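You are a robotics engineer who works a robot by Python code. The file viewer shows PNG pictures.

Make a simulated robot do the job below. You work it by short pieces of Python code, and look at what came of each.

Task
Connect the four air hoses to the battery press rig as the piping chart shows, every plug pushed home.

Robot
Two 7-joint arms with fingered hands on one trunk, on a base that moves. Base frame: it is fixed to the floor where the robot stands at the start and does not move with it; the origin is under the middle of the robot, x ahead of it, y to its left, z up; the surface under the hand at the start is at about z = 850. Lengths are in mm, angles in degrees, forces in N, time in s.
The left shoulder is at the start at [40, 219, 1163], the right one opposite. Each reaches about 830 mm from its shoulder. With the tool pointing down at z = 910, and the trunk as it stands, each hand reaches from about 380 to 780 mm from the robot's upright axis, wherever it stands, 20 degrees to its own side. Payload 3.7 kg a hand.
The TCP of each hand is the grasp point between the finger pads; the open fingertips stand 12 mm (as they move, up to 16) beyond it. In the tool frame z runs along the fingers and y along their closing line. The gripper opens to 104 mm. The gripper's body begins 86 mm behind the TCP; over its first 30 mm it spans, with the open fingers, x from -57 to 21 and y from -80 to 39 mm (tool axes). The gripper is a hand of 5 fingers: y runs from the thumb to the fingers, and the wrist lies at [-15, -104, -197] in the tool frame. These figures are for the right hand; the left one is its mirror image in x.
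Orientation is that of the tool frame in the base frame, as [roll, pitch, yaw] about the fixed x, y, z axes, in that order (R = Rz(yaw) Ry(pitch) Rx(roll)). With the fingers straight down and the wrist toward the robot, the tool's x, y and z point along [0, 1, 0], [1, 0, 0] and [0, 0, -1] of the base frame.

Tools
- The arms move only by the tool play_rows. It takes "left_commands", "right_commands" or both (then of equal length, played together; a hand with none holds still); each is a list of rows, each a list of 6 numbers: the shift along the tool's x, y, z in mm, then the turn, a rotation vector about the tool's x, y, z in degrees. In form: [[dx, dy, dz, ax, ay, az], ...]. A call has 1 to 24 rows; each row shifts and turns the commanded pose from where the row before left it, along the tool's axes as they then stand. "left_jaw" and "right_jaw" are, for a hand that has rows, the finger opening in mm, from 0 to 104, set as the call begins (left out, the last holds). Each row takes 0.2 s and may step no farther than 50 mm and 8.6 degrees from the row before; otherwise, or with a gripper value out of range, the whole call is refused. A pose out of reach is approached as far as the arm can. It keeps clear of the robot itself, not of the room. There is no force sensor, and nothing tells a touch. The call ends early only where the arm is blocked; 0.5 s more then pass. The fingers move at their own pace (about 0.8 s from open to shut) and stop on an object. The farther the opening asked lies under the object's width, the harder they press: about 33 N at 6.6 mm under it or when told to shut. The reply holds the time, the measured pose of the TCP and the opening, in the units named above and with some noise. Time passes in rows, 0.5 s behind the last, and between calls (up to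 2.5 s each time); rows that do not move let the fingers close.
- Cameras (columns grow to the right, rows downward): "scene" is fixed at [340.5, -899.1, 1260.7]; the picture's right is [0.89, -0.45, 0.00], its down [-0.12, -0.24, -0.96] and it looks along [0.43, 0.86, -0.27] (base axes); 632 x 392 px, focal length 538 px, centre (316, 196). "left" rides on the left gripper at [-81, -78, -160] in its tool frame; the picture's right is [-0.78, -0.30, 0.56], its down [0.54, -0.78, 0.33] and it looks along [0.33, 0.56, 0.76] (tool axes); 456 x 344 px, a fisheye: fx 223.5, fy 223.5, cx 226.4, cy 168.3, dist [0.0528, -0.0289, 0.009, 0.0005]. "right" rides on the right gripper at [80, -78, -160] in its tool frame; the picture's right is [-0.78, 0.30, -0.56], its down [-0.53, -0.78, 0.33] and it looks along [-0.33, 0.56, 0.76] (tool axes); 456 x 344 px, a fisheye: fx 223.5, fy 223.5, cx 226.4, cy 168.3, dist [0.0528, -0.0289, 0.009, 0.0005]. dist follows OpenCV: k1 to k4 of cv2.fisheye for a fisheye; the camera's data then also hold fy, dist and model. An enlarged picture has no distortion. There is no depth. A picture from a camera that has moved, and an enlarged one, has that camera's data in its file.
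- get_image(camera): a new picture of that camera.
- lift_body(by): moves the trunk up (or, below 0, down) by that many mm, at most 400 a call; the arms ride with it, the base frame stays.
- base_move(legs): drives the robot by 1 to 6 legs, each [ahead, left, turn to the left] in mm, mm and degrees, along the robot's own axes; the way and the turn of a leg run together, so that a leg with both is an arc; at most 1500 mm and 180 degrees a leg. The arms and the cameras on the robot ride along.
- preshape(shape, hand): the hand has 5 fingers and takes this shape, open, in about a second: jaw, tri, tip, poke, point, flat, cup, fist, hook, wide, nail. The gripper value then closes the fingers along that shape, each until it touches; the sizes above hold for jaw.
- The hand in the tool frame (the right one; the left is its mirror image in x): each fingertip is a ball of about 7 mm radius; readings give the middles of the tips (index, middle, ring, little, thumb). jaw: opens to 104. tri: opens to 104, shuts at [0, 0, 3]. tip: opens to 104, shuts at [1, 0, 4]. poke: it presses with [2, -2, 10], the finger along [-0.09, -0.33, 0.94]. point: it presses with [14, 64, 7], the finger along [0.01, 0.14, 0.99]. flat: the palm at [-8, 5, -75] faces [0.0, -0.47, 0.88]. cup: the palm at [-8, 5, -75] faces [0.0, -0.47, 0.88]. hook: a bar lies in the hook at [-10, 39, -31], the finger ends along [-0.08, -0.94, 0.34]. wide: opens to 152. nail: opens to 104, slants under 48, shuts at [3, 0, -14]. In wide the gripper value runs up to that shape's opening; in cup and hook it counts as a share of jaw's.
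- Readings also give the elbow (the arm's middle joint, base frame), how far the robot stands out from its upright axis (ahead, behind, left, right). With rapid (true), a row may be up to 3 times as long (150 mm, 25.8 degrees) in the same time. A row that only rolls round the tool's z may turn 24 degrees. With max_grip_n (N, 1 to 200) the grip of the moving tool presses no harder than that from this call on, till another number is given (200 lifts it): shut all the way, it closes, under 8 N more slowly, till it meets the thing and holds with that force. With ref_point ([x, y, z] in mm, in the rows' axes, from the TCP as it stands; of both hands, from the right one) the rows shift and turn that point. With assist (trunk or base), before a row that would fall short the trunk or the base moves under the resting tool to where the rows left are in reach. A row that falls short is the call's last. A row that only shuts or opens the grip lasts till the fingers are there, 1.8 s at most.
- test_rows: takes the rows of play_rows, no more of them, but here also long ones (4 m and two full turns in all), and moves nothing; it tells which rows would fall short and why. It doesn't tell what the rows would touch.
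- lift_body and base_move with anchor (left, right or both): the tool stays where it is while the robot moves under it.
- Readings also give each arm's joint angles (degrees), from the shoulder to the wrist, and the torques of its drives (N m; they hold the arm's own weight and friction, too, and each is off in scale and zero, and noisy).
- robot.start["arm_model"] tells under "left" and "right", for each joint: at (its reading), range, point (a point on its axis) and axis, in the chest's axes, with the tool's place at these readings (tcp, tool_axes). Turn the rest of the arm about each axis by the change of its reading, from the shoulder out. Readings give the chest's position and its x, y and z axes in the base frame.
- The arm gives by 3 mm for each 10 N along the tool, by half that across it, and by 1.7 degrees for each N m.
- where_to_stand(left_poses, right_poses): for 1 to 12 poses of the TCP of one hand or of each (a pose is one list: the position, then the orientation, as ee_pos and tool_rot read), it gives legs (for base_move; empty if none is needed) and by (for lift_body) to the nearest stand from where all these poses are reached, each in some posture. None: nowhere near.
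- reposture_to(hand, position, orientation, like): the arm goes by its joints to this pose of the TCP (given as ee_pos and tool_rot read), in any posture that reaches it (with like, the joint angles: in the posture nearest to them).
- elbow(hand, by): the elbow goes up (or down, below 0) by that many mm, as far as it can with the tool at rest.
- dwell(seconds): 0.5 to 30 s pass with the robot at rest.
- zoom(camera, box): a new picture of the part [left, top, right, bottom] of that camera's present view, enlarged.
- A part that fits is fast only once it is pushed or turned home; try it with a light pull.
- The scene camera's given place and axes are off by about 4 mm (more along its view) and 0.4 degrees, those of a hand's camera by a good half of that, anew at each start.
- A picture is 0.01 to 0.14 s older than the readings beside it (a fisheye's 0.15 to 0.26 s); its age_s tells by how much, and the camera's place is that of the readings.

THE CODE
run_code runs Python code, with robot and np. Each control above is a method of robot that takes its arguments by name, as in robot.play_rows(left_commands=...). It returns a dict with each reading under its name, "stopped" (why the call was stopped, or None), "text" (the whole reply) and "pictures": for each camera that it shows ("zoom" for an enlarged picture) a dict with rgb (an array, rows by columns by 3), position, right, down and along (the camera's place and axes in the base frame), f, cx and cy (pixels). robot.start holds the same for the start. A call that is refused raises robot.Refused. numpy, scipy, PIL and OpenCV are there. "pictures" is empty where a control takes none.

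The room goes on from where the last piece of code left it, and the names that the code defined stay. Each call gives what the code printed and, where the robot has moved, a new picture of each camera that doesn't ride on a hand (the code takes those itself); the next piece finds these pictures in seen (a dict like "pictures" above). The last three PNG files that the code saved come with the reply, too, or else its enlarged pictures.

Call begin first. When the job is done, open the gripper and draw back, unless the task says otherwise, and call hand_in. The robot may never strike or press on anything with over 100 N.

Request:
begin()

```text
The code runs in /workdir/runs/start0.
time_s: 0.0
left_ee_pos: [538.1, 183.5, 1202.1]
left_tool_rot: [179.9, 0.1, 90.0]
left_grip_width: 103.9
left_shape: jaw
left_fingertips: [[-5.9, 57.5, 2.6], [10.6, 58.4, 4.1], [28.7, 60.0, 0.3], [42.8, 57.1, -19.4], [0.0, -58.2, 1.7]]
left_joint angles: [99.4, 35.4, -56.9, 90.9, 67.2, -105.2, 45.8]
left_joint torques: [16.87, 0.17, 5.45, -0.48, -0.53, 0.47, 0.07]
left_elbow: [302.5, 390.6, 1217.8]
right_ee_pos: [464.1, -183.7, 1187.4]
right_tool_rot: [-179.9, 0.0, 90.0]
right_grip_width: 103.4
right_shape: jaw
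right_fingertips: [[6.4, 58.2, 2.8], [-11.0, 58.9, 4.5], [-28.0, 59.0, -0.2], [-43.0, 56.5, -19.3], [1.0, -59.3, 2.1]]
right_joint angles: [96.4, 41.5, -52.2, 109.1, -107.3, 111.7, -123.3]
right_joint torques: [13.0, -0.69, 4.76, -1.28, -0.61, -0.43, 0.09]
right_elbow: [282.4, -418.8, 1202.4]
trunk travel left (down, up): [-400.0, 71.0]
robot x, y, heading: [-1.2, -1.1, 0.1]
stands out: [613.0, 343.0, 468.0, 495.0]
chest position: [2.9, -0.2, 1163.2]
chest axes: [[1.0, 0.0, -0.0025], [0.0, 1.0, 0.0001], [0.0025, -0.0001, 1.0]]
at 0 s; pictures: scene
```

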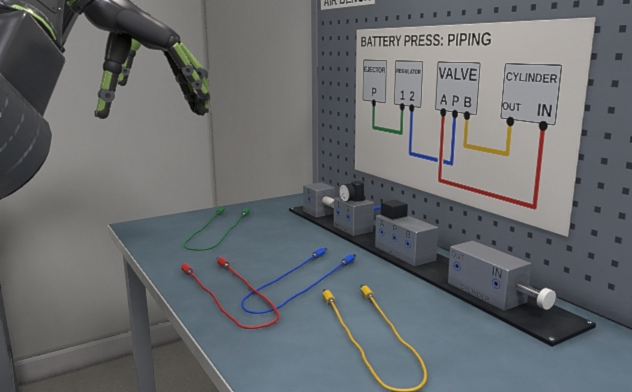

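```python
import json
from PIL import Image
def show(d, depth=0):
    for k,v in d.items():
        if k in('pictures',): 
            for c,p in v.items():
                print(c,{kk:(vv if kk!='rgb' else vv.shape) for kk,vv in p.items()})
        elif k!='text': print(k,v)
show(robot.start)
z=robot.zoom(camera='scene',box=[340,10,620,240])
Image.fromarray(z['pictures']['zoom']['rgb']).save('a.png')
z=robot.zoom(camera='scene',box=[280,160,460,280])
Image.fromarray(z['pictures']['zoom']['rgb']).save('b.png')
show(z)
z=robot.zoom(camera='scene',box=[420,220,600,350])
Image.fromarray(z['pictures']['zoom']['rgb']).save('c.png')
```

```text
stopped None
time_s 0.0
left_ee_pos [538.1, 183.5, 1202.1]
left_tool_rot [179.9, 0.1, 90.0]
left_grip_width 103.9
left_shape jaw
left_fingertips [[-5.9, 57.5, 2.6], [10.6, 58.4, 4.1], [28.7, 60.0, 0.3], [42.8, 57.1, -19.4], [0.0, -58.2, 1.7]]
left_joint angles [99.4, 35.4, -56.9, 90.9, 67.2, -105.2, 45.8]
left_joint torques [16.87, 0.17, 5.45, -0.48, -0.53, 0.47, 0.07]
left_elbow [302.5, 390.6, 1217.8]
right_ee_pos [464.1, -183.7, 1187.4]
right_tool_rot [-179.9, 0.0, 90.0]
right_grip_width 103.4
right_shape jaw
right_fingertips [[6.4, 58.2, 2.8], [-11.0, 58.9, 4.5], [-28.0, 59.0, -0.2], [-43.0, 56.5, -19.3], [1.0, -59.3, 2.1]]
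right_joint angles [96.4, 41.5, -52.2, 109.1, -107.3, 111.7, -123.3]
right_joint torques [13.0, -0.69, 4.76, -1.28, -0.61, -0.43, 0.09]
right_elbow [282.4, -418.8, 1202.4]
trunk travel left (down, up) [-400.0, 71.0]
robot x, y, heading [-1.2, -1.1, 0.1]
stands out [613.0, 343.0, 468.0, 495.0]
chest position [2.9, -0.2, 1163.2]
chest axes [[1.0, 0.0, -0.0025], [0.0, 1.0, 0.0001], [0.0025, -0.0001, 1.0]]
scene {'position': array([ 340.5, -899.1, 1260.7]), 'right': array([ 0.8929, -0.4503,  0.    ]), 'down': array([-0.1203, -0.2386, -0.9636]), 'along': array([ 0.4339,  0.8604, -0.2672]), 'f': 538.5, 'cx': 316.0, 'cy': 196.0, 'age_s': 0.04, 'rgb': (392, 632, 3)}
right {'position': array([ 386.8, -101.8, 1347.2]), 'right': array([ 0.2959, -0.7757,  0.5574]), 'down': array([-0.7776, -0.5345, -0.331 ]), 'along': array([ 0.5547, -0.3355, -0.7615]), 'f': 223.5, 'cx': 226.4, 'cy': 168.3, 'fy': 223.5, 'dist': array([ 0.0528, -0.0289,  0.009 ,  0.0005]), 'model': 'fisheye', 'age_s': 0.218, 'rgb': (344, 456, 3)}
left {'position': array([ 459. ,  103.1, 1361.9]), 'right': array([-0.2962, -0.777 , -0.5554]), 'down': array([-0.7772,  0.5341, -0.3328]), 'along': array([ 0.5552,  0.333 , -0.7621]), 'f': 223.5, 'cx': 226.4, 'cy': 168.3, 'fy': 223.5, 'dist': array([ 0.0528, -0.0289,  0.009 ,  0.0005]), 'model': 'fisheye', 'age_s': 0.247, 'rgb': (344, 456, 3)}
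arm_model {'left': {'at': [99.43, 35.43, -56.93, 90.89, 67.2, -105.22, 45.83], 'range': [[-66.0, 170.0], [-23.0, 147.0], [-147.0, 147.0], [2.0, 144.0], [-164.0, 164.0], [-115.0, 115.0], [-172.0, 172.0]], 'point': [[37.1, 150.7, 0.7], [37.1, 219.2, 0.7], [113.5, 274.4, 13.6], [299.7, 389.5, 56.0], [351.1, 336.1, 116.7], [425.9, 198.4, 239.5], [459.2, 198.3, 195.7]], 'axis': [[0.0, -1.0, 0.0001], [-0.1663, 0.0001, 0.9861], [-0.8034, -0.5798, -0.1354], [0.4513, -0.4447, -0.7737], [-0.3758, 0.6917, -0.6168], [-0.5713, -0.6969, -0.4335], [-0.6055, 0.0013, 0.7959]], 'slides': [False, False, False, False, False, False, False], 'tcp': [531.2, 183.1, 42.7], 'tool_axes': [[0.0005, 1.0, -0.0012], [1.0, -0.0005, 0.0046], [0.0046, -0.0012, -1.0]]}, 'right': {'at': [96.37, 41.51, -52.23, 109.14, -107.32, 111.73, -123.3], 'range': [[-66.0, 170.0], [-23.0, 147.0], [-147.0, 147.0], [2.0, 144.0], [-164.0, 164.0], [-115.0, 115.0], [-172.0, 172.0]], 'point': [[37.1, -150.5, 0.7], [37.1, -219.0, 0.7], [107.9, -282.1, 8.8], [282.1, -417.4, 41.0], [316.2, -353.3, 103.5], [352.4, -198.7, 223.6], [385.7, -198.7, 179.8]], 'axis': [[0.0, -1.0, 0.0001], [0.1135, -0.0001, -0.9935], [0.744, -0.6627, 0.085], [-0.493, -0.4586, 0.7394], [0.1822, 0.7766, 0.6031], [-0.6654, 0.549, -0.5058], [0.6051, -0.0003, -0.7962]], 'slides': [False, False, False, False, False, False, False], 'tcp': [457.7, -183.7, 26.8], 'tool_axes': [[0.0002, 1.0, -0.0002], [1.0, -0.0002, 0.0041], [0.0041, -0.0002, -1.0]]}}
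stopped None
3.27 times; it has an f, cx and cy of its own 
zoom {'position': array([ 340.5, -899.1, 1260.7]), 'right': array([ 0.8929, -0.4503,  0.    ]), 'down': array([-0.1203, -0.2386, -0.9636]), 'along': array([ 0.4339,  0.8604, -0.2672]), 'f': 1759.1, 'cx': 139.6, 'cy': 117.6, 'age_s': 0.04, 'rgb': (392, 632, 3)}
at 0 s; pictures: a.png, b.png, c.png
```

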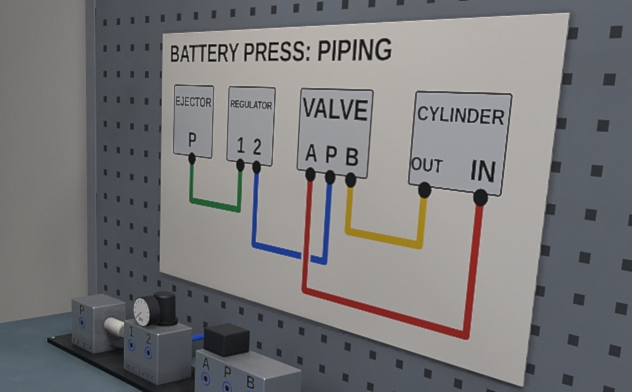

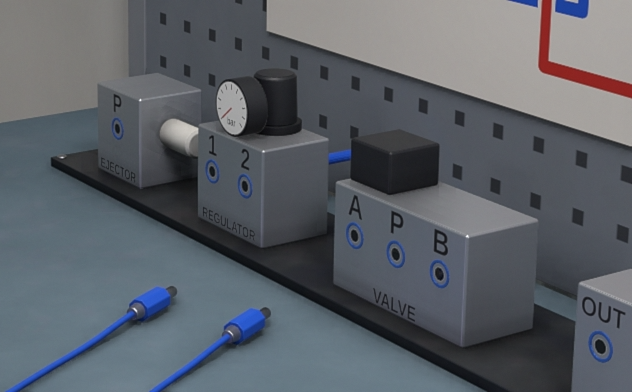

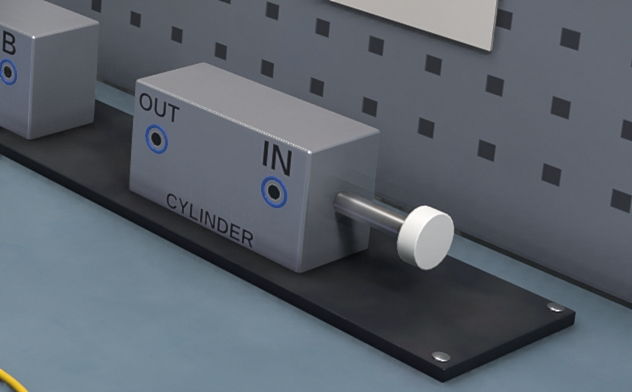

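```python
def sv(p,name,scale=1):
    im=Image.fromarray(p['rgb'])
    if scale!=1: im=im.resize((int(im.width*scale),int(im.height*scale)),Image.LANCZOS)
    im.save(name)
z=robot.zoom(camera='scene',box=[160,190,460,392]); sv(z['pictures']['zoom'],'a.png',1.5)
l=robot.get_image(camera='left'); sv(l['pictures']['left'],'b.png',2)
r=robot.get_image(camera='right'); sv(r['pictures']['right'],'c.png',2)
```

```text
at 0 s; pictures: a.png, b.png, c.png
```

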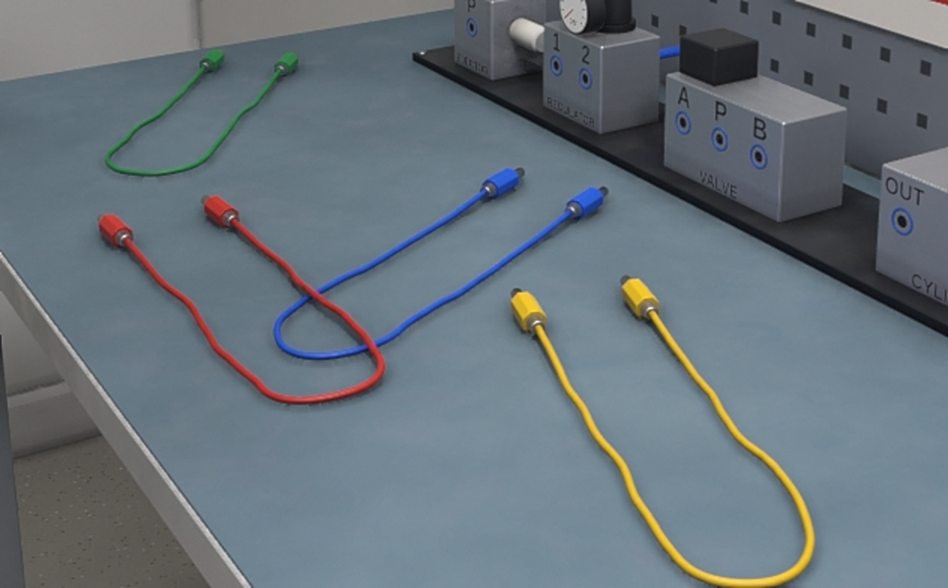

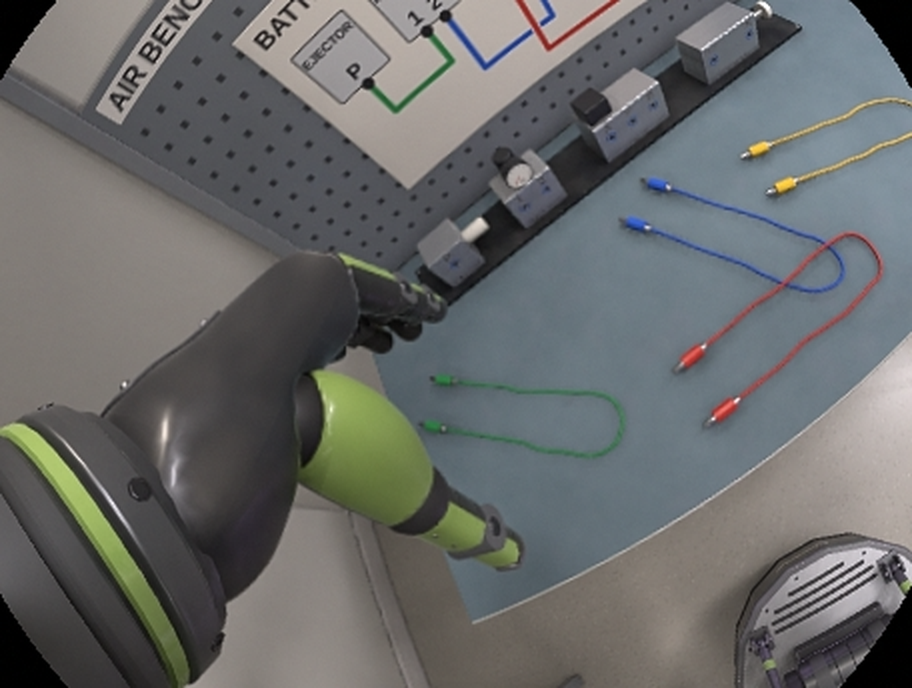

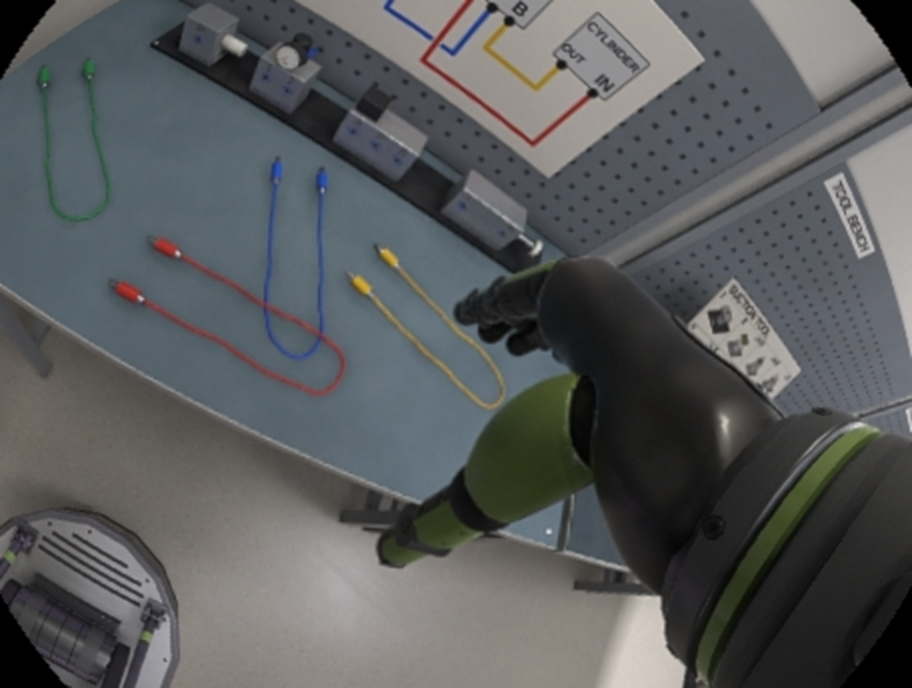

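```python
import cv2
from scipy.spatial.transform import Rotation as Rot
np.set_printoptions(precision=2,suppress=True,linewidth=150)
def ray(p,u,v):
    if p.get('model')=='fisheye':
        K=np.array([[p['f'],0,p['cx']],[0,p['fy'],p['cy']],[0,0,1.]])
        xd=(u-p['cx'])/p['f']; yd=(v-p['cy'])/p['fy']; td=np.hypot(xd,yd); k=p['dist']
        th=td
        for _ in range(20):
            f=th*(1+k[0]*th**2+k[1]*th**4+k[2]*th**6+k[3]*th**8)-td
            th-=f/(1+3*k[0]*th**2+5*k[1]*th**4+7*k[2]*th**6+9*k[3]*th**8)
        d=np.array([xd/td*np.sin(th),yd/td*np.sin(th),np.cos(th)]) if td>1e-9 else np.array([0,0,1.])
    else:
        d=np.array([(u-p['cx'])/p['f'],(v-p['cy'])/p['f'],1.])
    w=d[0]*np.array(p['right'])+d[1]*np.array(p['down'])+d[2]*np.array(p['along'])
    return np.array(p['position'],float),w/np.linalg.norm(w)
def proj(p,X):
    X=np.array(X,float)-p['position']
    c=np.array([X@p['right'],X@p['down'],X@p['along']])
    if p.get('model')=='fisheye':
        r=np.hypot(c[0],c[1]); th=np.arctan2(r,c[2]); k=p['dist']
        td=th*(1+k[0]*th**2+k[1]*th**4+k[2]*th**6+k[3]*th**8)
        return np.array([p['cx']+p['f']*td*c[0]/r,p['cy']+p['fy']*td*c[1]/r])
    return np.array([p['cx']+p['f']*c[0]/c[2],p['cy']+p['f']*c[1]/c[2]])
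def onplane(p,u,v,val,ax=2):
    o,d=ray(p,u,v); return o+d*(val-o[ax])/d[ax]
def tri(rays):
    A=np.zeros((3,3));b=np.zeros(3)
    for o,d in rays:
        M=np.eye(3)-np.outer(d,d);A+=M;b+=M@o
    X=np.linalg.solve(A,b)
    return X,[round(float(np.linalg.norm(np.cross(X-o,d))),2) for o,d in rays]
S0=robot.get_image(camera='scene')['pictures']['scene']
L0=l['pictures']['left'];R0=r['pictures']['right']
pts={'g1':((220,211),(441,380),(44,76)),'g2':((245,212),(434,427),(89,69)),
'b1':((319,252.5),(634,224),(277,172)),'b2':((348.5,260),(657,184),(322,181)),
'r1':((186.5,268),(724,409),(127,291)),'r2':((222,262),(692,355),(166,246)),
'y1':((328,296),(785,185),(361,284)),'y2':((366,291),(758,149),(388,257))}
for k,(s,a,b) in pts.items():
    print(k,onplane(S0,*s,857),onplane(L0,a[0]/2,a[1]/2,857),onplane(R0,b[0]/2,b[1]/2,857))
ports={'eP':((313.5,197),(461,268),(197,42)),'IN':((497,283),(736,60),(484,232)),'OUT':((457,266),(707,72),(455,214))}
for k,(s,a,b) in ports.items():
    print(k,tri([ray(S0,*s),ray(L0,a[0]/2,a[1]/2)]))
```

```text
g1 [713.07 383.26 857.  ] [774.56 365.7  857.  ] [714.21 399.04 857.  ]
g2 [767.08 346.37 857.  ] [714.85 400.69 857.  ] [768.34 356.85 857.  ]
b1 [807.72  13.8  857.  ] [810.71  21.18 857.  ] [805.    18.37 857.  ]
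b2 [841.25 -47.89 857.  ] [843.83 -40.49 857.  ] [839.62 -39.21 857.  ]
r1 [547.52  55.81 857.  ] [546.78  60.11 857.  ] [546.08  62.61 857.  ]
r2 [616.36  54.1  857.  ] [618.18  58.7  857.  ] [617.99  61.11 857.  ]
y1 [ 730.91 -169.72  857.  ] [ 729.46 -171.23  857.  ] [ 729.45 -165.97  857.  ]
y2 [ 798.12 -182.09  857.  ] [ 796.91 -184.73  857.  ] [ 794.45 -179.82  857.  ]
eP (array([907.72, 256.73, 893.96]), [10.4, 10.4])
IN (array([ 967.77, -297.32,  870.11]), [17.17, 17.17])
OUT (array([ 951.46, -226.34,  884.86]), [7.14, 7.14])
at 0 s; pictures: none, as the robot has not moved
```

```python
z1=robot.zoom(camera='scene',box=[310,270,390,320])['pictures']['zoom']; sv(z1,'a.png',1.5)
z2=robot.zoom(camera='right',box=[40,100,120,170])['pictures']['zoom']; sv(z2,'b.png',2)
z3=robot.zoom(camera='left',box=[270,20,350,90])['pictures']['zoom']; sv(z3,'c.png',2)
for zz in (z1,z2,z3): print({k:v for k,v in zz.items() if k!='rgb'},zz['rgb'].shape)
print(onplane(S0,109,224,850),onplane(S0,222,391,850),onplane(L0,236,311,850),onplane(R0,0,150,850),onplane(R0,280,275,850))
```

```text
{'position': array([ 340.5, -899.1, 1260.7]), 'right': array([ 0.89, -0.45,  0.  ]), 'down': array([-0.12, -0.24, -0.96]), 'along': array([ 0.43,  0.86, -0.27]), 'f': 4221.9, 'cx': 49.4, 'cy': -580.2, 'age_s': 0.04} (392, 632, 3)
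{'position': array([ 386.8, -101.8, 1347.2]), 'right': array([ 0.3 , -0.78,  0.56]), 'down': array([-0.78, -0.53, -0.33]), 'along': array([ 0.55, -0.34, -0.76]), 'f': 771.0, 'cx': 848.7, 'cy': 379.7, 'age_s': 0.218} (456, 456, 3)
{'position': array([ 459. ,  103.1, 1361.9]), 'right': array([-0.3 , -0.78, -0.56]), 'down': array([-0.78,  0.53, -0.33]), 'along': array([ 0.56,  0.33, -0.76]), 'f': 889.9, 'cx': -182.0, 'cy': 773.9, 'age_s': 0.247} (456, 456, 3)
[449.76 422.54 850.  ] [ 496.79 -330.78  850.  ] [447.19 442.21 850.  ] [452.33 183.15 850.  ] [ 530.16 -617.07  850.  ]
at 0 s; pictures: a.png, b.png, c.png
```

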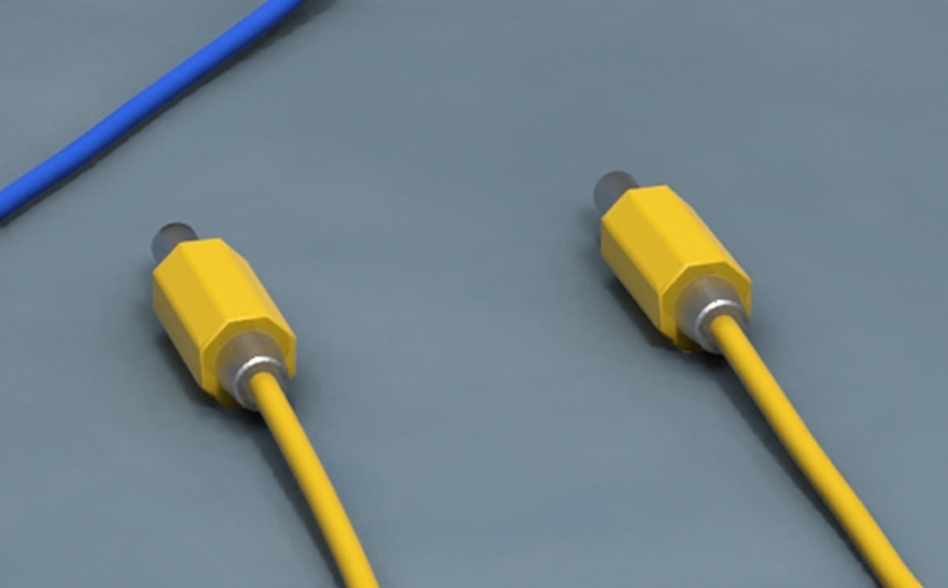

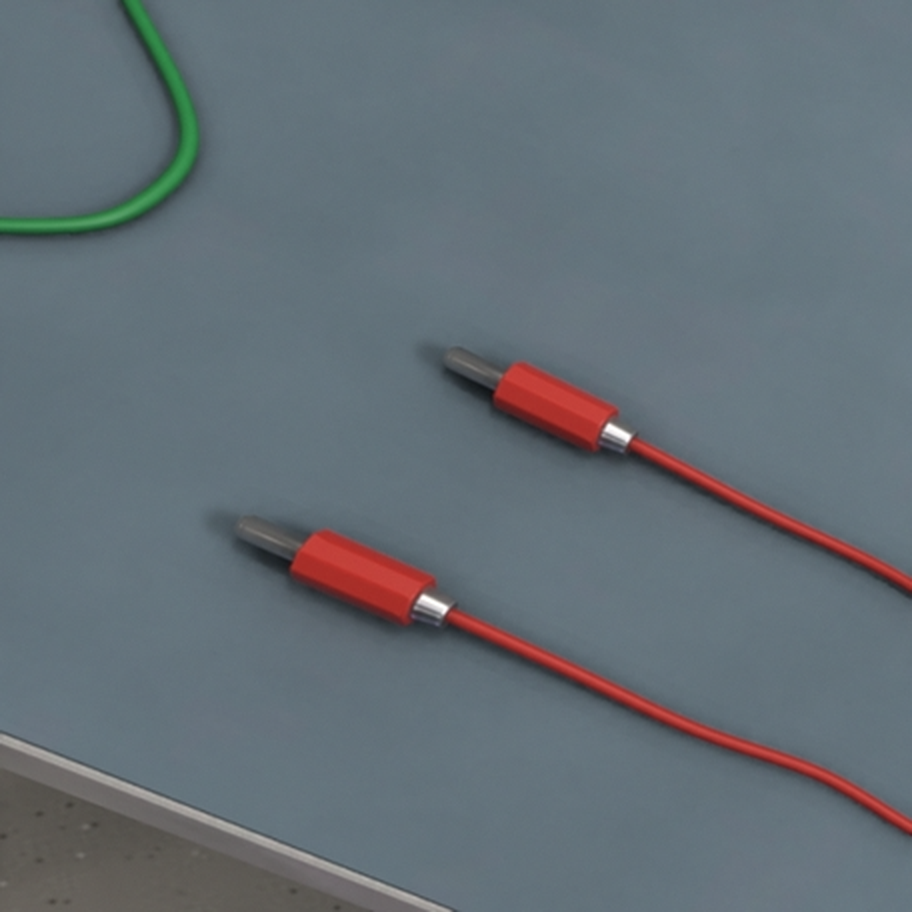

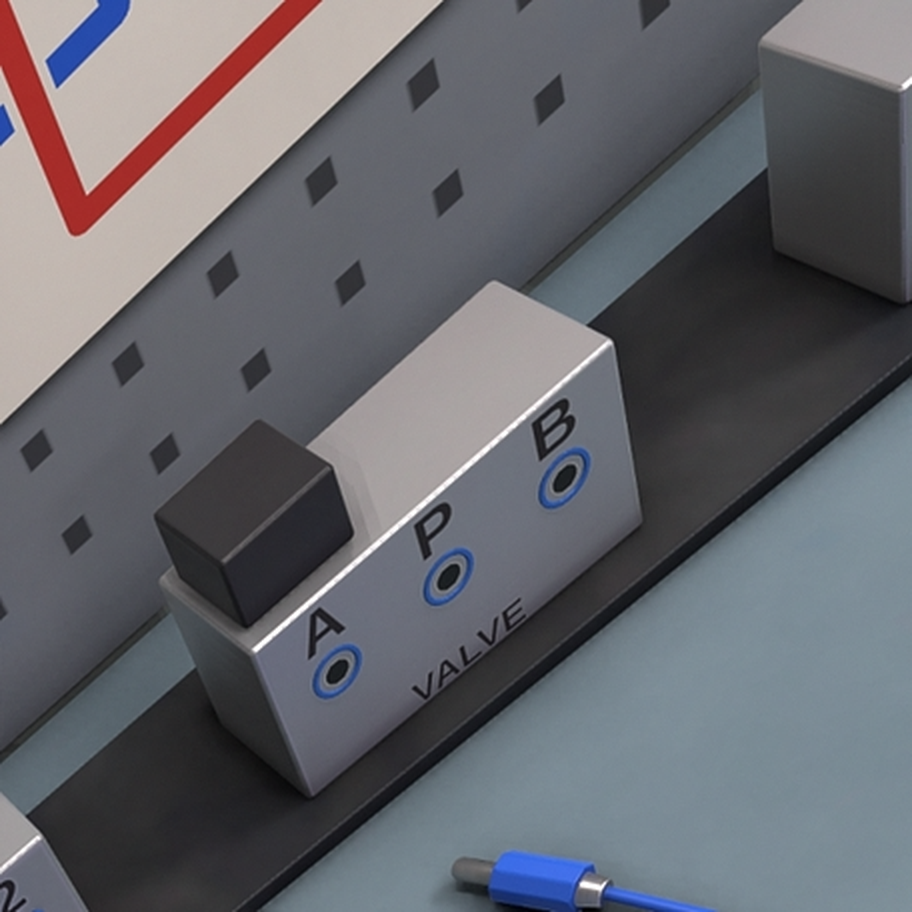

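```python
def camnow(cam):
    return robot.get_image(camera=cam)['pictures'][cam]
def zoomat(cam,X,half=38,base=None):
    p=base if base is not None else camnow(cam)
    u,v=proj(p,X); H,W=p['rgb'].shape[:2]
    hx=half; hy=half
    if cam=='scene': hx=half*632/392
    u=min(max(u,hx),W-hx); v=min(max(v,hy),H-hy)
    return robot.zoom(camera=cam,box=[float(u-hx),float(v-hy),float(u+hx),float(v+hy)])['pictures']['zoom']
def rings(p,minA=60):
    im=p['rgb'].astype(float)
    bl=im[...,2]-0.5*(im[...,0]+im[...,1])
    m=((bl>38)&(im[...,2]>90)).astype(np.uint8)
    cs,h=cv2.findContours(m,cv2.RETR_CCOMP,cv2.CHAIN_APPROX_NONE)
    out=[]
    if h is None: return out
    for i,c in enumerate(cs):
        if h[0][i][3]>=0 and len(c)>12 and cv2.contourArea(c)>minA:
            e=cv2.fitEllipse(c); e2=cv2.fitEllipse(cs[h[0][i][3]])
            out.append((np.array(e[0]),np.array(e[1]),np.array(e2[0]),np.array(e2[1])))
    return out
groups={'ej':[915,262,900],'reg':[925,130,900],'val':[935,-25,900],'cyl':[950,-260,900]}
ZZ={}
ims=[]
for g,X in groups.items():
    row=[]
    for cam,b in (('scene',S0),('left',L0),('right',R0)):
        p=zoomat(cam,X,half=33 if cam=='scene' else 30,base=b); ZZ[g,cam]=p
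        rr=rings(p,30)
        print(g,cam,[(a.round(1).tolist(),c.round(1).tolist(),d.round(1).tolist()) for a,b_,c,d in rr])
        row.append(np.array(Image.fromarray(p['rgb']).resize((int(p['rgb'].shape[1]*300/p['rgb'].shape[0]),300))))
    ims.append(np.hstack(row))
Image.fromarray(np.vstack(ims)).save('a.png')
```

```text
ej scene [([530.4, 315.7], [530.5, 316.0], [25.4, 44.7]), ([471.3, 289.0], [471.2, 289.2], [24.1, 43.2]), ([298.9, 211.2], [298.8, 211.4], [19.9, 39.5])]
ej left [([245.3, 253.5], [245.1, 253.8], [30.3, 42.7])]
ej right [([438.0, 348.5], [438.0, 348.6], [18.2, 31.0]), ([236.9, 198.9], [236.7, 198.8], [18.7, 39.0])]
reg scene [([555.3, 327.6], [555.2, 327.8], [30.2, 49.2]), ([355.8, 237.5], [355.8, 237.7], [25.4, 44.7]), ([296.5, 210.7], [296.4, 210.9], [24.1, 43.1]), ([124.0, 132.8], [124.0, 133.0], [20.0, 39.4])]
reg left [([231.1, 260.6], [231.2, 260.7], [30.0, 43.4]), ([310.9, 192.6], [311.0, 192.8], [30.4, 45.3])]
reg right [([308.7, 326.9], [308.5, 326.9], [21.6, 34.7]), ([242.5, 277.6], [242.3, 277.7], [21.9, 37.2])]
val scene [([464.1, 284.2], [464.1, 284.6], [34.4, 53.1]), ([384.6, 248.3], [384.5, 248.7], [32.1, 51.0]), ([310.0, 214.8], [309.7, 214.9], [30.1, 49.4]), ([110.4, 124.7], [110.4, 124.9], [25.4, 44.7]), ([51.2, 97.9], [51.1, 98.0], [24.0, 43.2])]
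val left [([18.3, 435.3], [18.3, 435.5], [24.7, 36.6]), ([228.7, 256.4], [228.7, 256.4], [25.4, 42.5]), ([304.9, 191.6], [304.9, 191.7], [25.4, 44.7]), ([383.9, 124.2], [384.1, 124.4], [25.4, 47.4])]
val right [([377.6, 377.4], [377.5, 377.4], [26.6, 34.0]), ([310.4, 327.3], [310.1, 327.3], [27.1, 36.1]), ([239.6, 274.8], [239.6, 274.7], [27.8, 38.2])]
cyl scene [([485.1, 288.1], [484.9, 288.5], [47.8, 65.6]), ([253.4, 183.7], [253.3, 183.9], [41.6, 59.9])]
cyl left [([168.4, 274.0], [168.4, 274.1], [16.4, 37.1]), ([297.9, 163.9], [297.9, 163.9], [16.6, 42.0])]
cyl right [([313.4, 329.7], [313.4, 329.8], [27.1, 35.8]), ([173.0, 225.4], [172.8, 225.3], [30.0, 37.6])]
at 0 s; pictures: a.png
```

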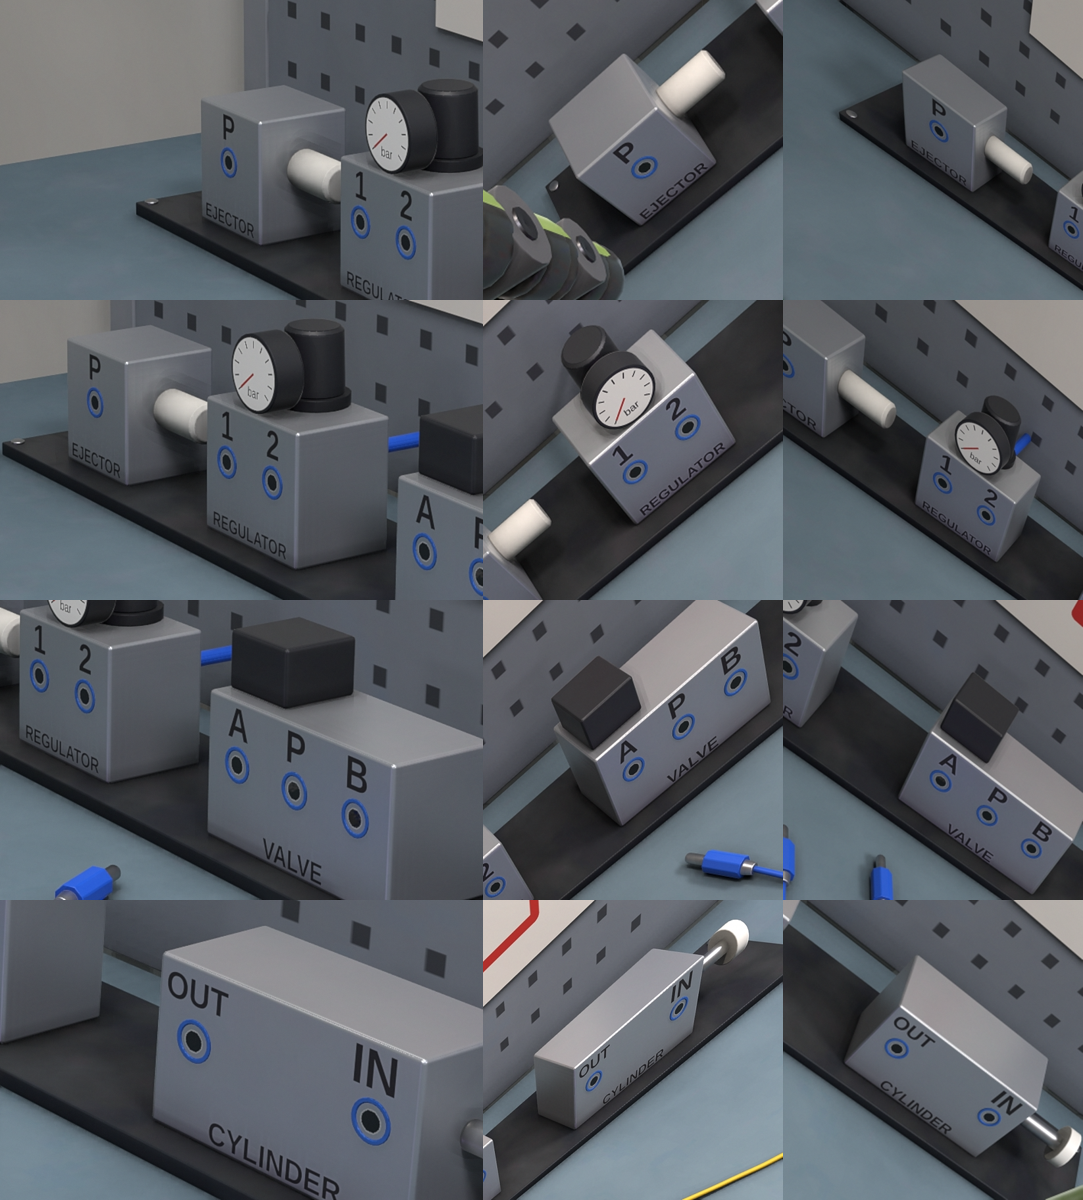

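```python
obs={'eP':('ej',(298.9,211.3),(245.2,253.6),(236.8,198.9)),
'r1':('reg',(296.5,210.8),(231.1,260.6),(242.4,277.6)),'r2':('reg',(355.8,237.6),(311,192.7),(308.6,326.9)),
'vA':('val',(309.9,214.8),(228.7,256.4),(239.6,274.8)),'vP':('val',(384.6,248.5),(304.9,191.6),(310.3,327.3)),'vB':('val',(464.1,284.4),(384,124.3),(377.6,377.4)),
'OUT':('cyl',(253.4,183.8),(168.4,274),(172.9,225.4)),'IN':('cyl',(485,288.3),(297.9,163.9),(313.4,329.7))}
PORT={}
for k,(g,s,a,b) in obs.items():
    rs=[ray(ZZ[g,'scene'],*s),ray(ZZ[g,'left'],*a),ray(ZZ[g,'right'],*b)]
    PORT[k]=tri(rs)[0]
    print(k,tri(rs),tri(rs[1:]),tri(rs[:2])[0],tri(rs[::2])[0])
P=np.array(list(PORT.values())); print(np.polyfit(P[:,1],P[:,0],1),np.degrees(np.polyfit(P[:,1],P[:,0],1)[0]))
# plug dims
for nm,uv in dict(tip=(238,522),front=(303,552),back=(422,600),fer=(450,613),s1=(370,551),s2=(350,601),n1=(278,528),n2=(267,552)).items():
    print(nm,onplane(z2,uv[0]/2,uv[1]/2,857))
```

```text
eP (array([905.68, 261.18, 893.9 ]), [1.07, 0.61, 1.63]) (array([904.42, 260.82, 894.38]), [1.1, 1.1]) [906.13 260.7  894.5 ] [905.98 261.99 893.38]
r1 (array([915.48, 130.03, 894.63]), [1.15, 0.87, 1.95]) (array([913.39, 129.73, 895.83]), [1.36, 1.36]) [915.97 129.41 895.35] [915.93 131.02 893.89]
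r2 (array([918.46,  89.74, 894.81]), [1.22, 0.92, 2.05]) (array([916.  ,  89.53, 896.3 ]), [1.41, 1.41]) [918.95  89.05 895.57] [918.98  90.77 894.01]
vA (array([927.54, -30.78, 895.33]), [1.43, 1.2, 2.44]) (array([923.44, -30.35, 898.16]), [1.61, 1.61]) [927.98 -31.77 896.25] [928.44 -29.5  894.24]
vP (array([930.54, -70.95, 895.54]), [1.49, 1.3, 2.56]) (array([925.77, -70.14, 898.91]), [1.66, 1.66]) [930.93 -72.06 896.51] [931.59 -69.6  894.34]
vB (array([ 933.62, -111.01,  895.64]), [1.57, 1.37, 2.67]) (array([ 928.45, -109.78,  899.31]), [1.71, 1.71]) [ 933.97 -112.19  896.68] [ 934.75 -109.67  894.4 ]
OUT (array([ 943.64, -239.22,  895.96]), [1.77, 1.7, 3.16]) (array([ 937.25, -236.33,  900.47]), [2.05, 2.05]) [ 943.88 -240.58  897.31] [ 944.93 -237.95  894.5 ]
IN (array([ 950.23, -323.27,  896.12]), [1.96, 1.88, 3.41]) (array([ 942.36, -318.59,  901.74]), [2.11, 2.11]) [ 950.27 -324.78  897.66] [ 951.84 -322.    894.5 ]
[ -0.08 925.35] -4.3640835072216575
tip [542.94  88.62 857.  ]
front [544.06  73.98 857.  ]
back [547.82  47.26 857.  ]
fer [548.33  40.47 857.  ]
s1 [552.74  63.9  857.  ]
s2 [538.56  58.52 857.  ]
n1 [546.48  81.78 857.  ]
n2 [539.66  79.32 857.  ]
at 0 s; pictures: none, as the robot has not moved
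```

```python
Z6=[0,0,0,0,0,0]
ims=[]
for sh in ('tri','tip','nail'):
    a=robot.preshape(shape=sh,hand='left')
    print(sh,a['left_grip_width'],a['left_fingertips'])
    for w in (40,15):
        a=robot.play_rows(left_commands=[Z6]*3,left_jaw=w)
        print(sh,w,a['left_grip_width'],a['left_fingertips'])
    p=zoomat('scene',np.array(a['left_ee_pos'])+[-20,0,50],half=60,base=S0)
    q=zoomat('right',np.array(a['left_ee_pos'])+[-20,0,50],half=60)
    w_=camnow('left')
    ims.append(np.hstack([p['rgb'][:,100:532],cv2.resize(q['rgb'],(392,392)),cv2.resize(w_['rgb'],(520,392))]))
Image.fromarray(np.vstack(ims)).save('a.png')
print(a['text'])
```

```text
tri 102.1 [[-9.2, 58.0, 3.1], [8.4, 58.9, 4.5], [25.7, -7.8, -50.4], [36.6, -9.1, -56.4], [0.0, -58.2, 1.7]]
tri 40 40.1 [[-8.1, 26.7, 3.6], [8.8, 26.7, 3.9], [25.6, -7.6, -55.1], [36.8, -7.9, -61.0], [-0.3, -28.5, 2.6]]
tri 15 14.6 [[-8.7, 15.2, 3.5], [9.1, 14.3, 3.7], [25.6, -7.6, -55.1], [36.3, -7.8, -62.3], [-0.2, -15.7, 3.3]]
tip 97.2 [[-0.9, 57.5, 2.8], [8.9, -3.8, -42.8], [25.6, -7.6, -55.1], [36.3, -7.8, -62.3], [0.1, -59.0, 1.6]]
tip 40 39.2 [[0.3, 27.1, 4.7], [8.9, -4.5, -47.1], [25.6, -7.6, -55.1], [36.1, -8.4, -61.8], [0.1, -28.0, 2.8]]
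tip 15 16.0 [[-0.3, 13.4, 2.6], [8.6, -3.1, -46.5], [25.6, -7.6, -55.1], [35.8, -8.4, -62.8], [0.8, -15.0, 3.1]]
nail 92.4 [[-0.1, 58.3, 2.0], [8.9, -4.4, -47.1], [25.6, -7.6, -55.1], [35.8, -8.4, -62.8], [-0.4, -59.1, 2.1]]
nail 40 40.1 [[-1.3, 27.2, -13.6], [8.0, -3.6, -47.7], [24.8, -6.7, -55.9], [37.8, -8.7, -61.4], [-1.4, -27.6, -15.3]]
nail 15 14.7 [[-3.2, 15.0, -14.1], [8.7, -3.5, -46.8], [25.4, -6.8, -54.6], [36.0, -8.5, -60.6], [-3.1, -15.5, -14.8]]
time_s: 14.1
left_ee_pos: [535.2, 183.3, 1201.8]
left_tool_rot: [180.0, 0.1, 90.0]
left_grip_width: 14.7
left_shape: nail
left_fingertips: [[-3.2, 15.0, -14.1], [8.7, -3.5, -46.8], [25.4, -6.8, -54.6], [36.0, -8.5, -60.6], [-3.1, -15.5, -14.8]]
left_joint angles: [99.5, 35.5, -56.8, 91.0, 67.3, -105.4, 45.9]
left_joint torques: [16.8, -0.06, 5.45, -0.55, -0.51, 0.42, 0.03]
left_elbow: [301.8, 388.2, 1215.5]
right_ee_pos: [464.5, -183.4, 1187.3]
right_tool_rot: [-179.9, 0.0, 90.0]
right_grip_width: 103.4
right_shape: jaw
right_fingertips: [[6.4, 58.2, 2.8], [-11.0, 58.9, 4.5], [-28.0, 59.0, -0.2], [-43.0, 56.5, -19.3], [1.0, -59.3, 2.1]]
right_joint angles: [96.4, 41.4, -52.3, 109.0, -107.3, 111.7, -123.3]
right_joint torques: [13.1, -0.55, 4.93, -1.18, -0.61, -0.42, 0.1]
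right_elbow: [285.0, -415.6, 1201.6]
left joints allow a turn about the tool's z of: [100.0, -100.0]
trunk travel left (down, up): [-400.0, 71.0]
robot x, y, heading: [-1.2, -1.1, 0.1]
stands out: [594.0, 343.0, 468.0, 494.0]
chest position: [2.9, -0.2, 1163.2]
chest axes: [[1.0, 0.0, -0.0025], [0.0, 1.0, 0.0001], [0.0025, -0.0001, 1.0]]
at 14 s; pictures: scene, a.png
```

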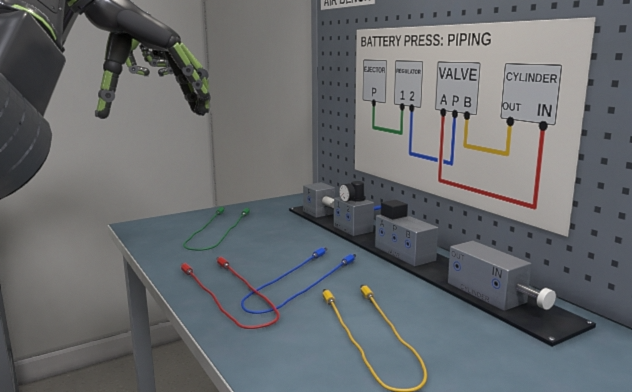

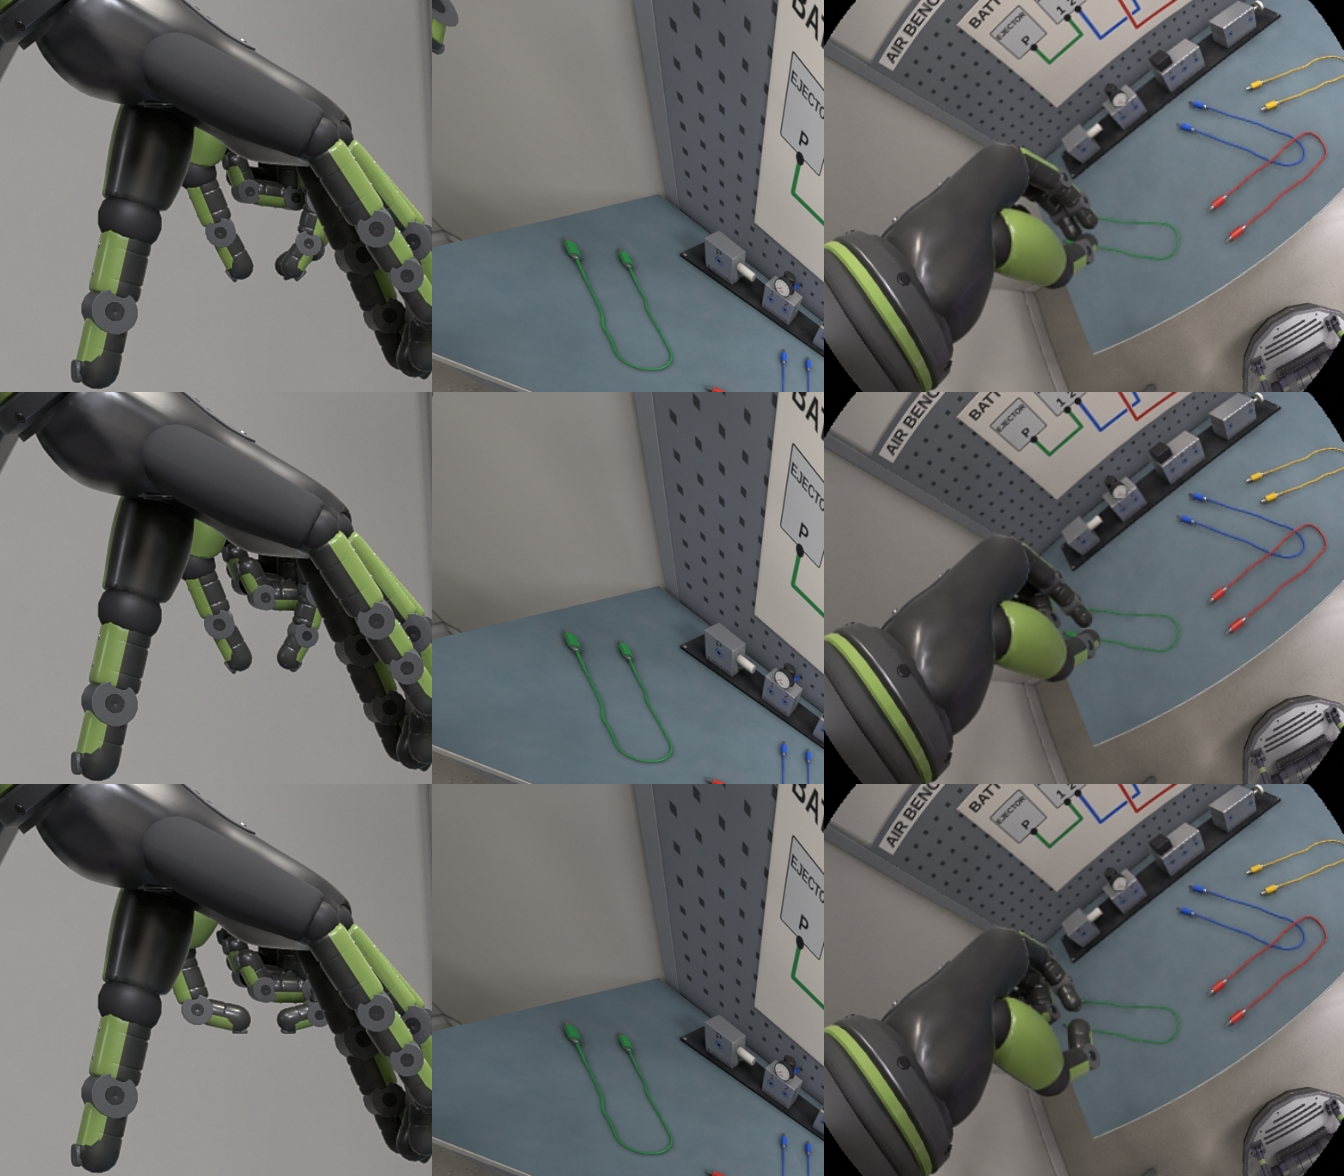

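```python
AM=robot.start['arm_model']
ST={}
def upd(a):
    ST.update({k:v for k,v in a.items() if k not in('pictures','text')}); 
    if a.get('stopped'): print('STOPPED:',a['stopped'])
    return a
upd(a)
def Rm(rpy): return Rot.from_euler('xyz',rpy,degrees=True).as_matrix()
def rpy(R): return Rot.from_matrix(R).as_euler('xyz',degrees=True)
def pose(h): return np.array(ST[h+'_ee_pos'],float),Rm(ST[h+'_tool_rot'])
def fk(h,q):
    m=AM[h]; R=np.eye(3); t=np.zeros(3); pts=[];axs=[]
    for i in range(7):
        ax=np.array(m['axis'][i]); p=np.array(m['point'][i]); ax=ax/np.linalg.norm(ax)
        pts.append(R@p+t); axs.append(R@ax)
        Ri=Rot.from_rotvec(ax*np.radians(q[i]-m['at'][i])).as_matrix()
        t=t+R@(p-Ri@p); R=R@Ri
    return R@np.array(m['tcp'])+t,R@np.array(m['tool_axes']).T,np.array(pts),np.array(axs)
from scipy.optimize import least_squares
def ik(h,P,R,chest,head=0,q0=None,w=0.01):
    C=Rot.from_euler('z',head,degrees=True).as_matrix()
    Pc=C.T@(np.array(P)-chest); Rc=C.T@R
    rg=np.array(AM[h]['range']); q0=np.array(AM[h]['at'] if q0 is None else q0,float)
    def f(q):
        p,r,_,_=fk(h,q)
        return np.r_[p-Pc,Rot.from_matrix(r@Rc.T).as_rotvec()*200,w*(q-q0)]
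    s=least_squares(f,np.clip(q0,rg[:,0]+3.1,rg[:,1]-3.1),bounds=(rg[:,0]+3,rg[:,1]-3),max_nfev=60)
    pts=fk(h,s.x)[2]@C.T+chest
    return s.x,np.linalg.norm(s.fun[:6]),pts
print(fk('left',ST['left_joint angles'])[:2])
za=robot.zoom(camera='left',box=[300,190,456,344])['pictures']['zoom']
zb=robot.zoom(camera='right',box=[0,190,156,344])['pictures']['zoom']
Image.fromarray(np.hstack([za['rgb'],zb['rgb']])).save('a.png')
zc=robot.zoom(camera='scene',box=[0,0,240,150])['pictures']['zoom']; sv(zc,'b.png')
zd=robot.zoom(camera='scene',box=[480,260,632,360])['pictures']['zoom']; sv(zd,'c.png',1.5)
```

```text
(array([530.18, 183.51,  43.68]), array([[-0.,  1.,  0.],
       [ 1.,  0., -0.],
       [-0.,  0., -1.]]))
at 14 s; pictures: a.png, b.png, c.png
```

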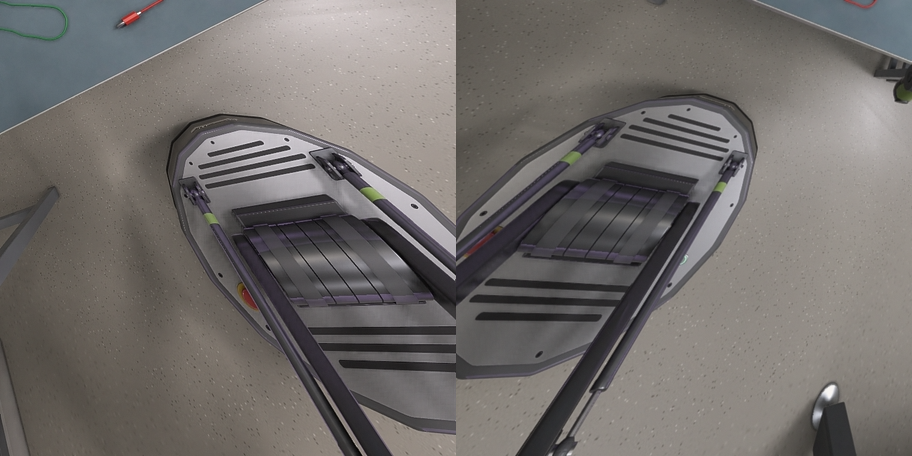

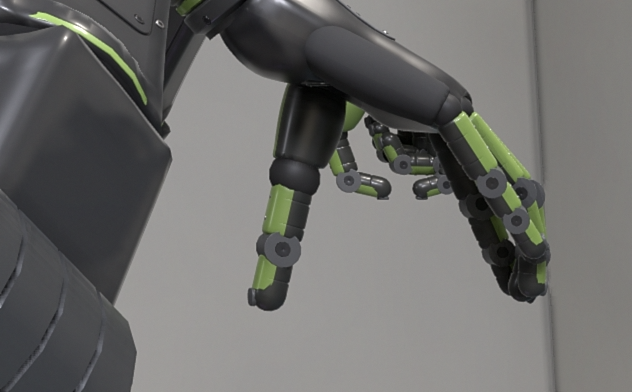

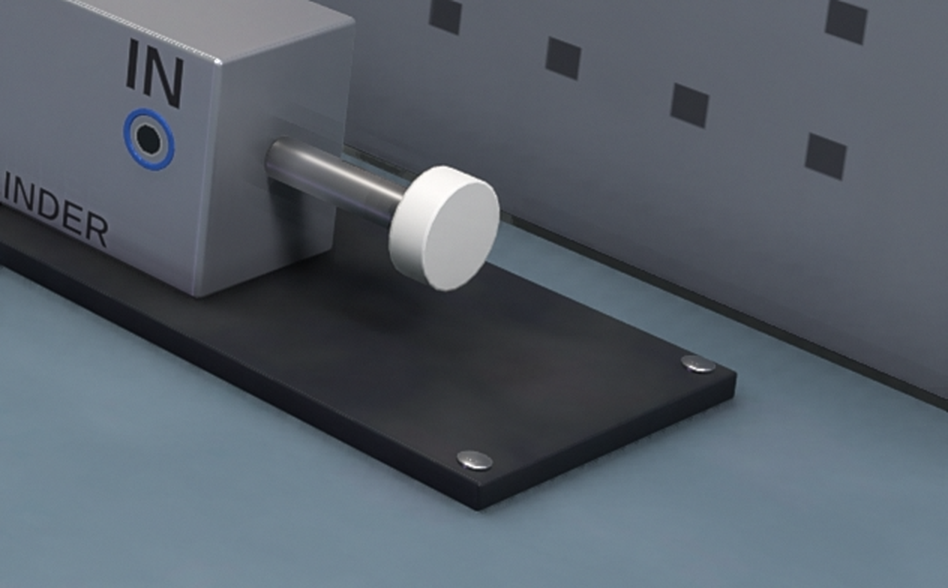

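```python
yaw=np.radians(4.4); NI=np.array([np.cos(yaw),np.sin(yaw),0]); LT=np.array([-np.sin(yaw),np.cos(yaw),0]); UP=np.array([0,0,1.])
def rig(X): 
    d=np.array(X)-PORT['vP']; return np.array([d@NI,d@LT,X[2]])
print('board',rig(onplane(zd,800/1.5,347/1.5,850)),rig(onplane(zd,520/1.5,226/1.5,850)))
print('plate',rig(onplane(zd,479/1.5,510/1.5,850)),rig(onplane(zd,736/1.5,396/1.5,850)))
print('table edge',rig(onplane(S0,109,224,850)),rig(onplane(S0,222,391,850)))
print('strut L',tri([ray(za,192,188),ray(zb,605-456,131)]),'strut R',tri([ray(za,328,162),ray(zb,735-456,163)]))
print('screw',tri([ray(za,211,143),ray(zb,661-456,108)]),tri([ray(za,287,139),ray(zb,725-456,122)]))
for zz in (150,250): print(onplane(za,215,117,zz),onplane(za,180,130,zz),onplane(zb,700-456,96,zz),onplane(zb,735-456,103,zz))
print('leg',onplane(za,55,188,0),onplane(za,55,188,150),onplane(S0,140,391,500))
def toolR(h,d,tilt=0,roll=0,opt='A'):
    # d: horizontal direction the plug's nose points to; index side toward the nose for opt A; tilt>0: fingers lean toward nose
    d=np.array(d,float); d/=np.linalg.norm(d)
    s=(1 if h=='right' else -1)*(1 if opt=='A' else -1)
    t=np.radians(tilt)
    z=np.sin(t)*d-np.cos(t)*UP; x=s*(np.cos(t)*d+np.sin(t)*UP); y=np.cross(z,x)
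    R=np.c_[x,y,z]
    return Rot.from_rotvec(d*np.radians(roll)).as_matrix()@R
for h in('left','right'):
  for opt in 'AB':
    for k in ('eP','vP','IN'):
        P=PORT[k]-20*NI; R=toolR(h,NI,0,0,opt)
        a=robot.where_to_stand(**{h+'_poses':[list(map(float,np.r_[P,rpy(R)]))]})
        print(h,opt,k,a['text'][:200].replace('\n',' | '))
```

```text
board [ 131.25 -365.08  850.  ] [ 131.08 -281.45  850.  ]
plate [ -12.9  -372.33  850.  ] [  92.1  -371.75  850.  ]
table edge [-441.5   528.92  850.  ] [-452.4  -225.78  850.  ]
strut L (array([132.93, 167.61, 239.64]), [2.02, 2.02]) strut R (array([ 120.02, -167.21,  198.79]), [0.78, 0.78])
screw (array([257.18,  58.6 , 461.67]), [13.08, 13.08]) (array([253.4 , -74.4 , 484.71]), [2.57, 2.57])
[266.55 -20.06 150.  ] [258.89  98.53 150.  ] [252.87  51.66 150.  ] [264.02 -54.88 150.  ]
[282.42  -9.99 250.  ] [275.39  98.82 250.  ] [264.1   38.87 250.  ] [274.31 -58.77 250.  ]
leg [155.99 714.14   0.  ] [189.33 646.77 150.  ] [462.12 238.21 500.  ]
left A eP legs: [[375.0, 0.0, 0.0]] | by: 0.0
left A vP legs: [[450.0, -150.0, 0.0]] | by: 0.0
left A IN legs: [[450.0, -300.0, 0.0], [0.0, 0.0, -30.0]] | by: 0.0
left B eP legs: [[375.0, 75.0, 0.0]] | by: 0.0
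left B vP legs: [[450.0, 0.0, 0.0]] | by: 0.0
left B IN legs: [[450.0, -300.0, 0.0]] | by: 0.0
right A eP legs: [[225.0, 225.0, 0.0], [0.0, 0.0, 60.0]] | by: 0.0
right A vP legs: [[450.0, 0.0, 0.0]] | by: 0.0
right A IN legs: [[450.0, 0.0, 0.0]] | by: 0.0
right B eP legs: [[450.0, 75.0, 0.0], [0.0, 0.0, 15.0]] | by: 0.0
right B vP legs: [[450.0, 0.0, 0.0]] | by: 0.0
right B IN legs: [[450.0, -75.0, 0.0]] | by: 0.0
at 14 s; pictures: scene
```

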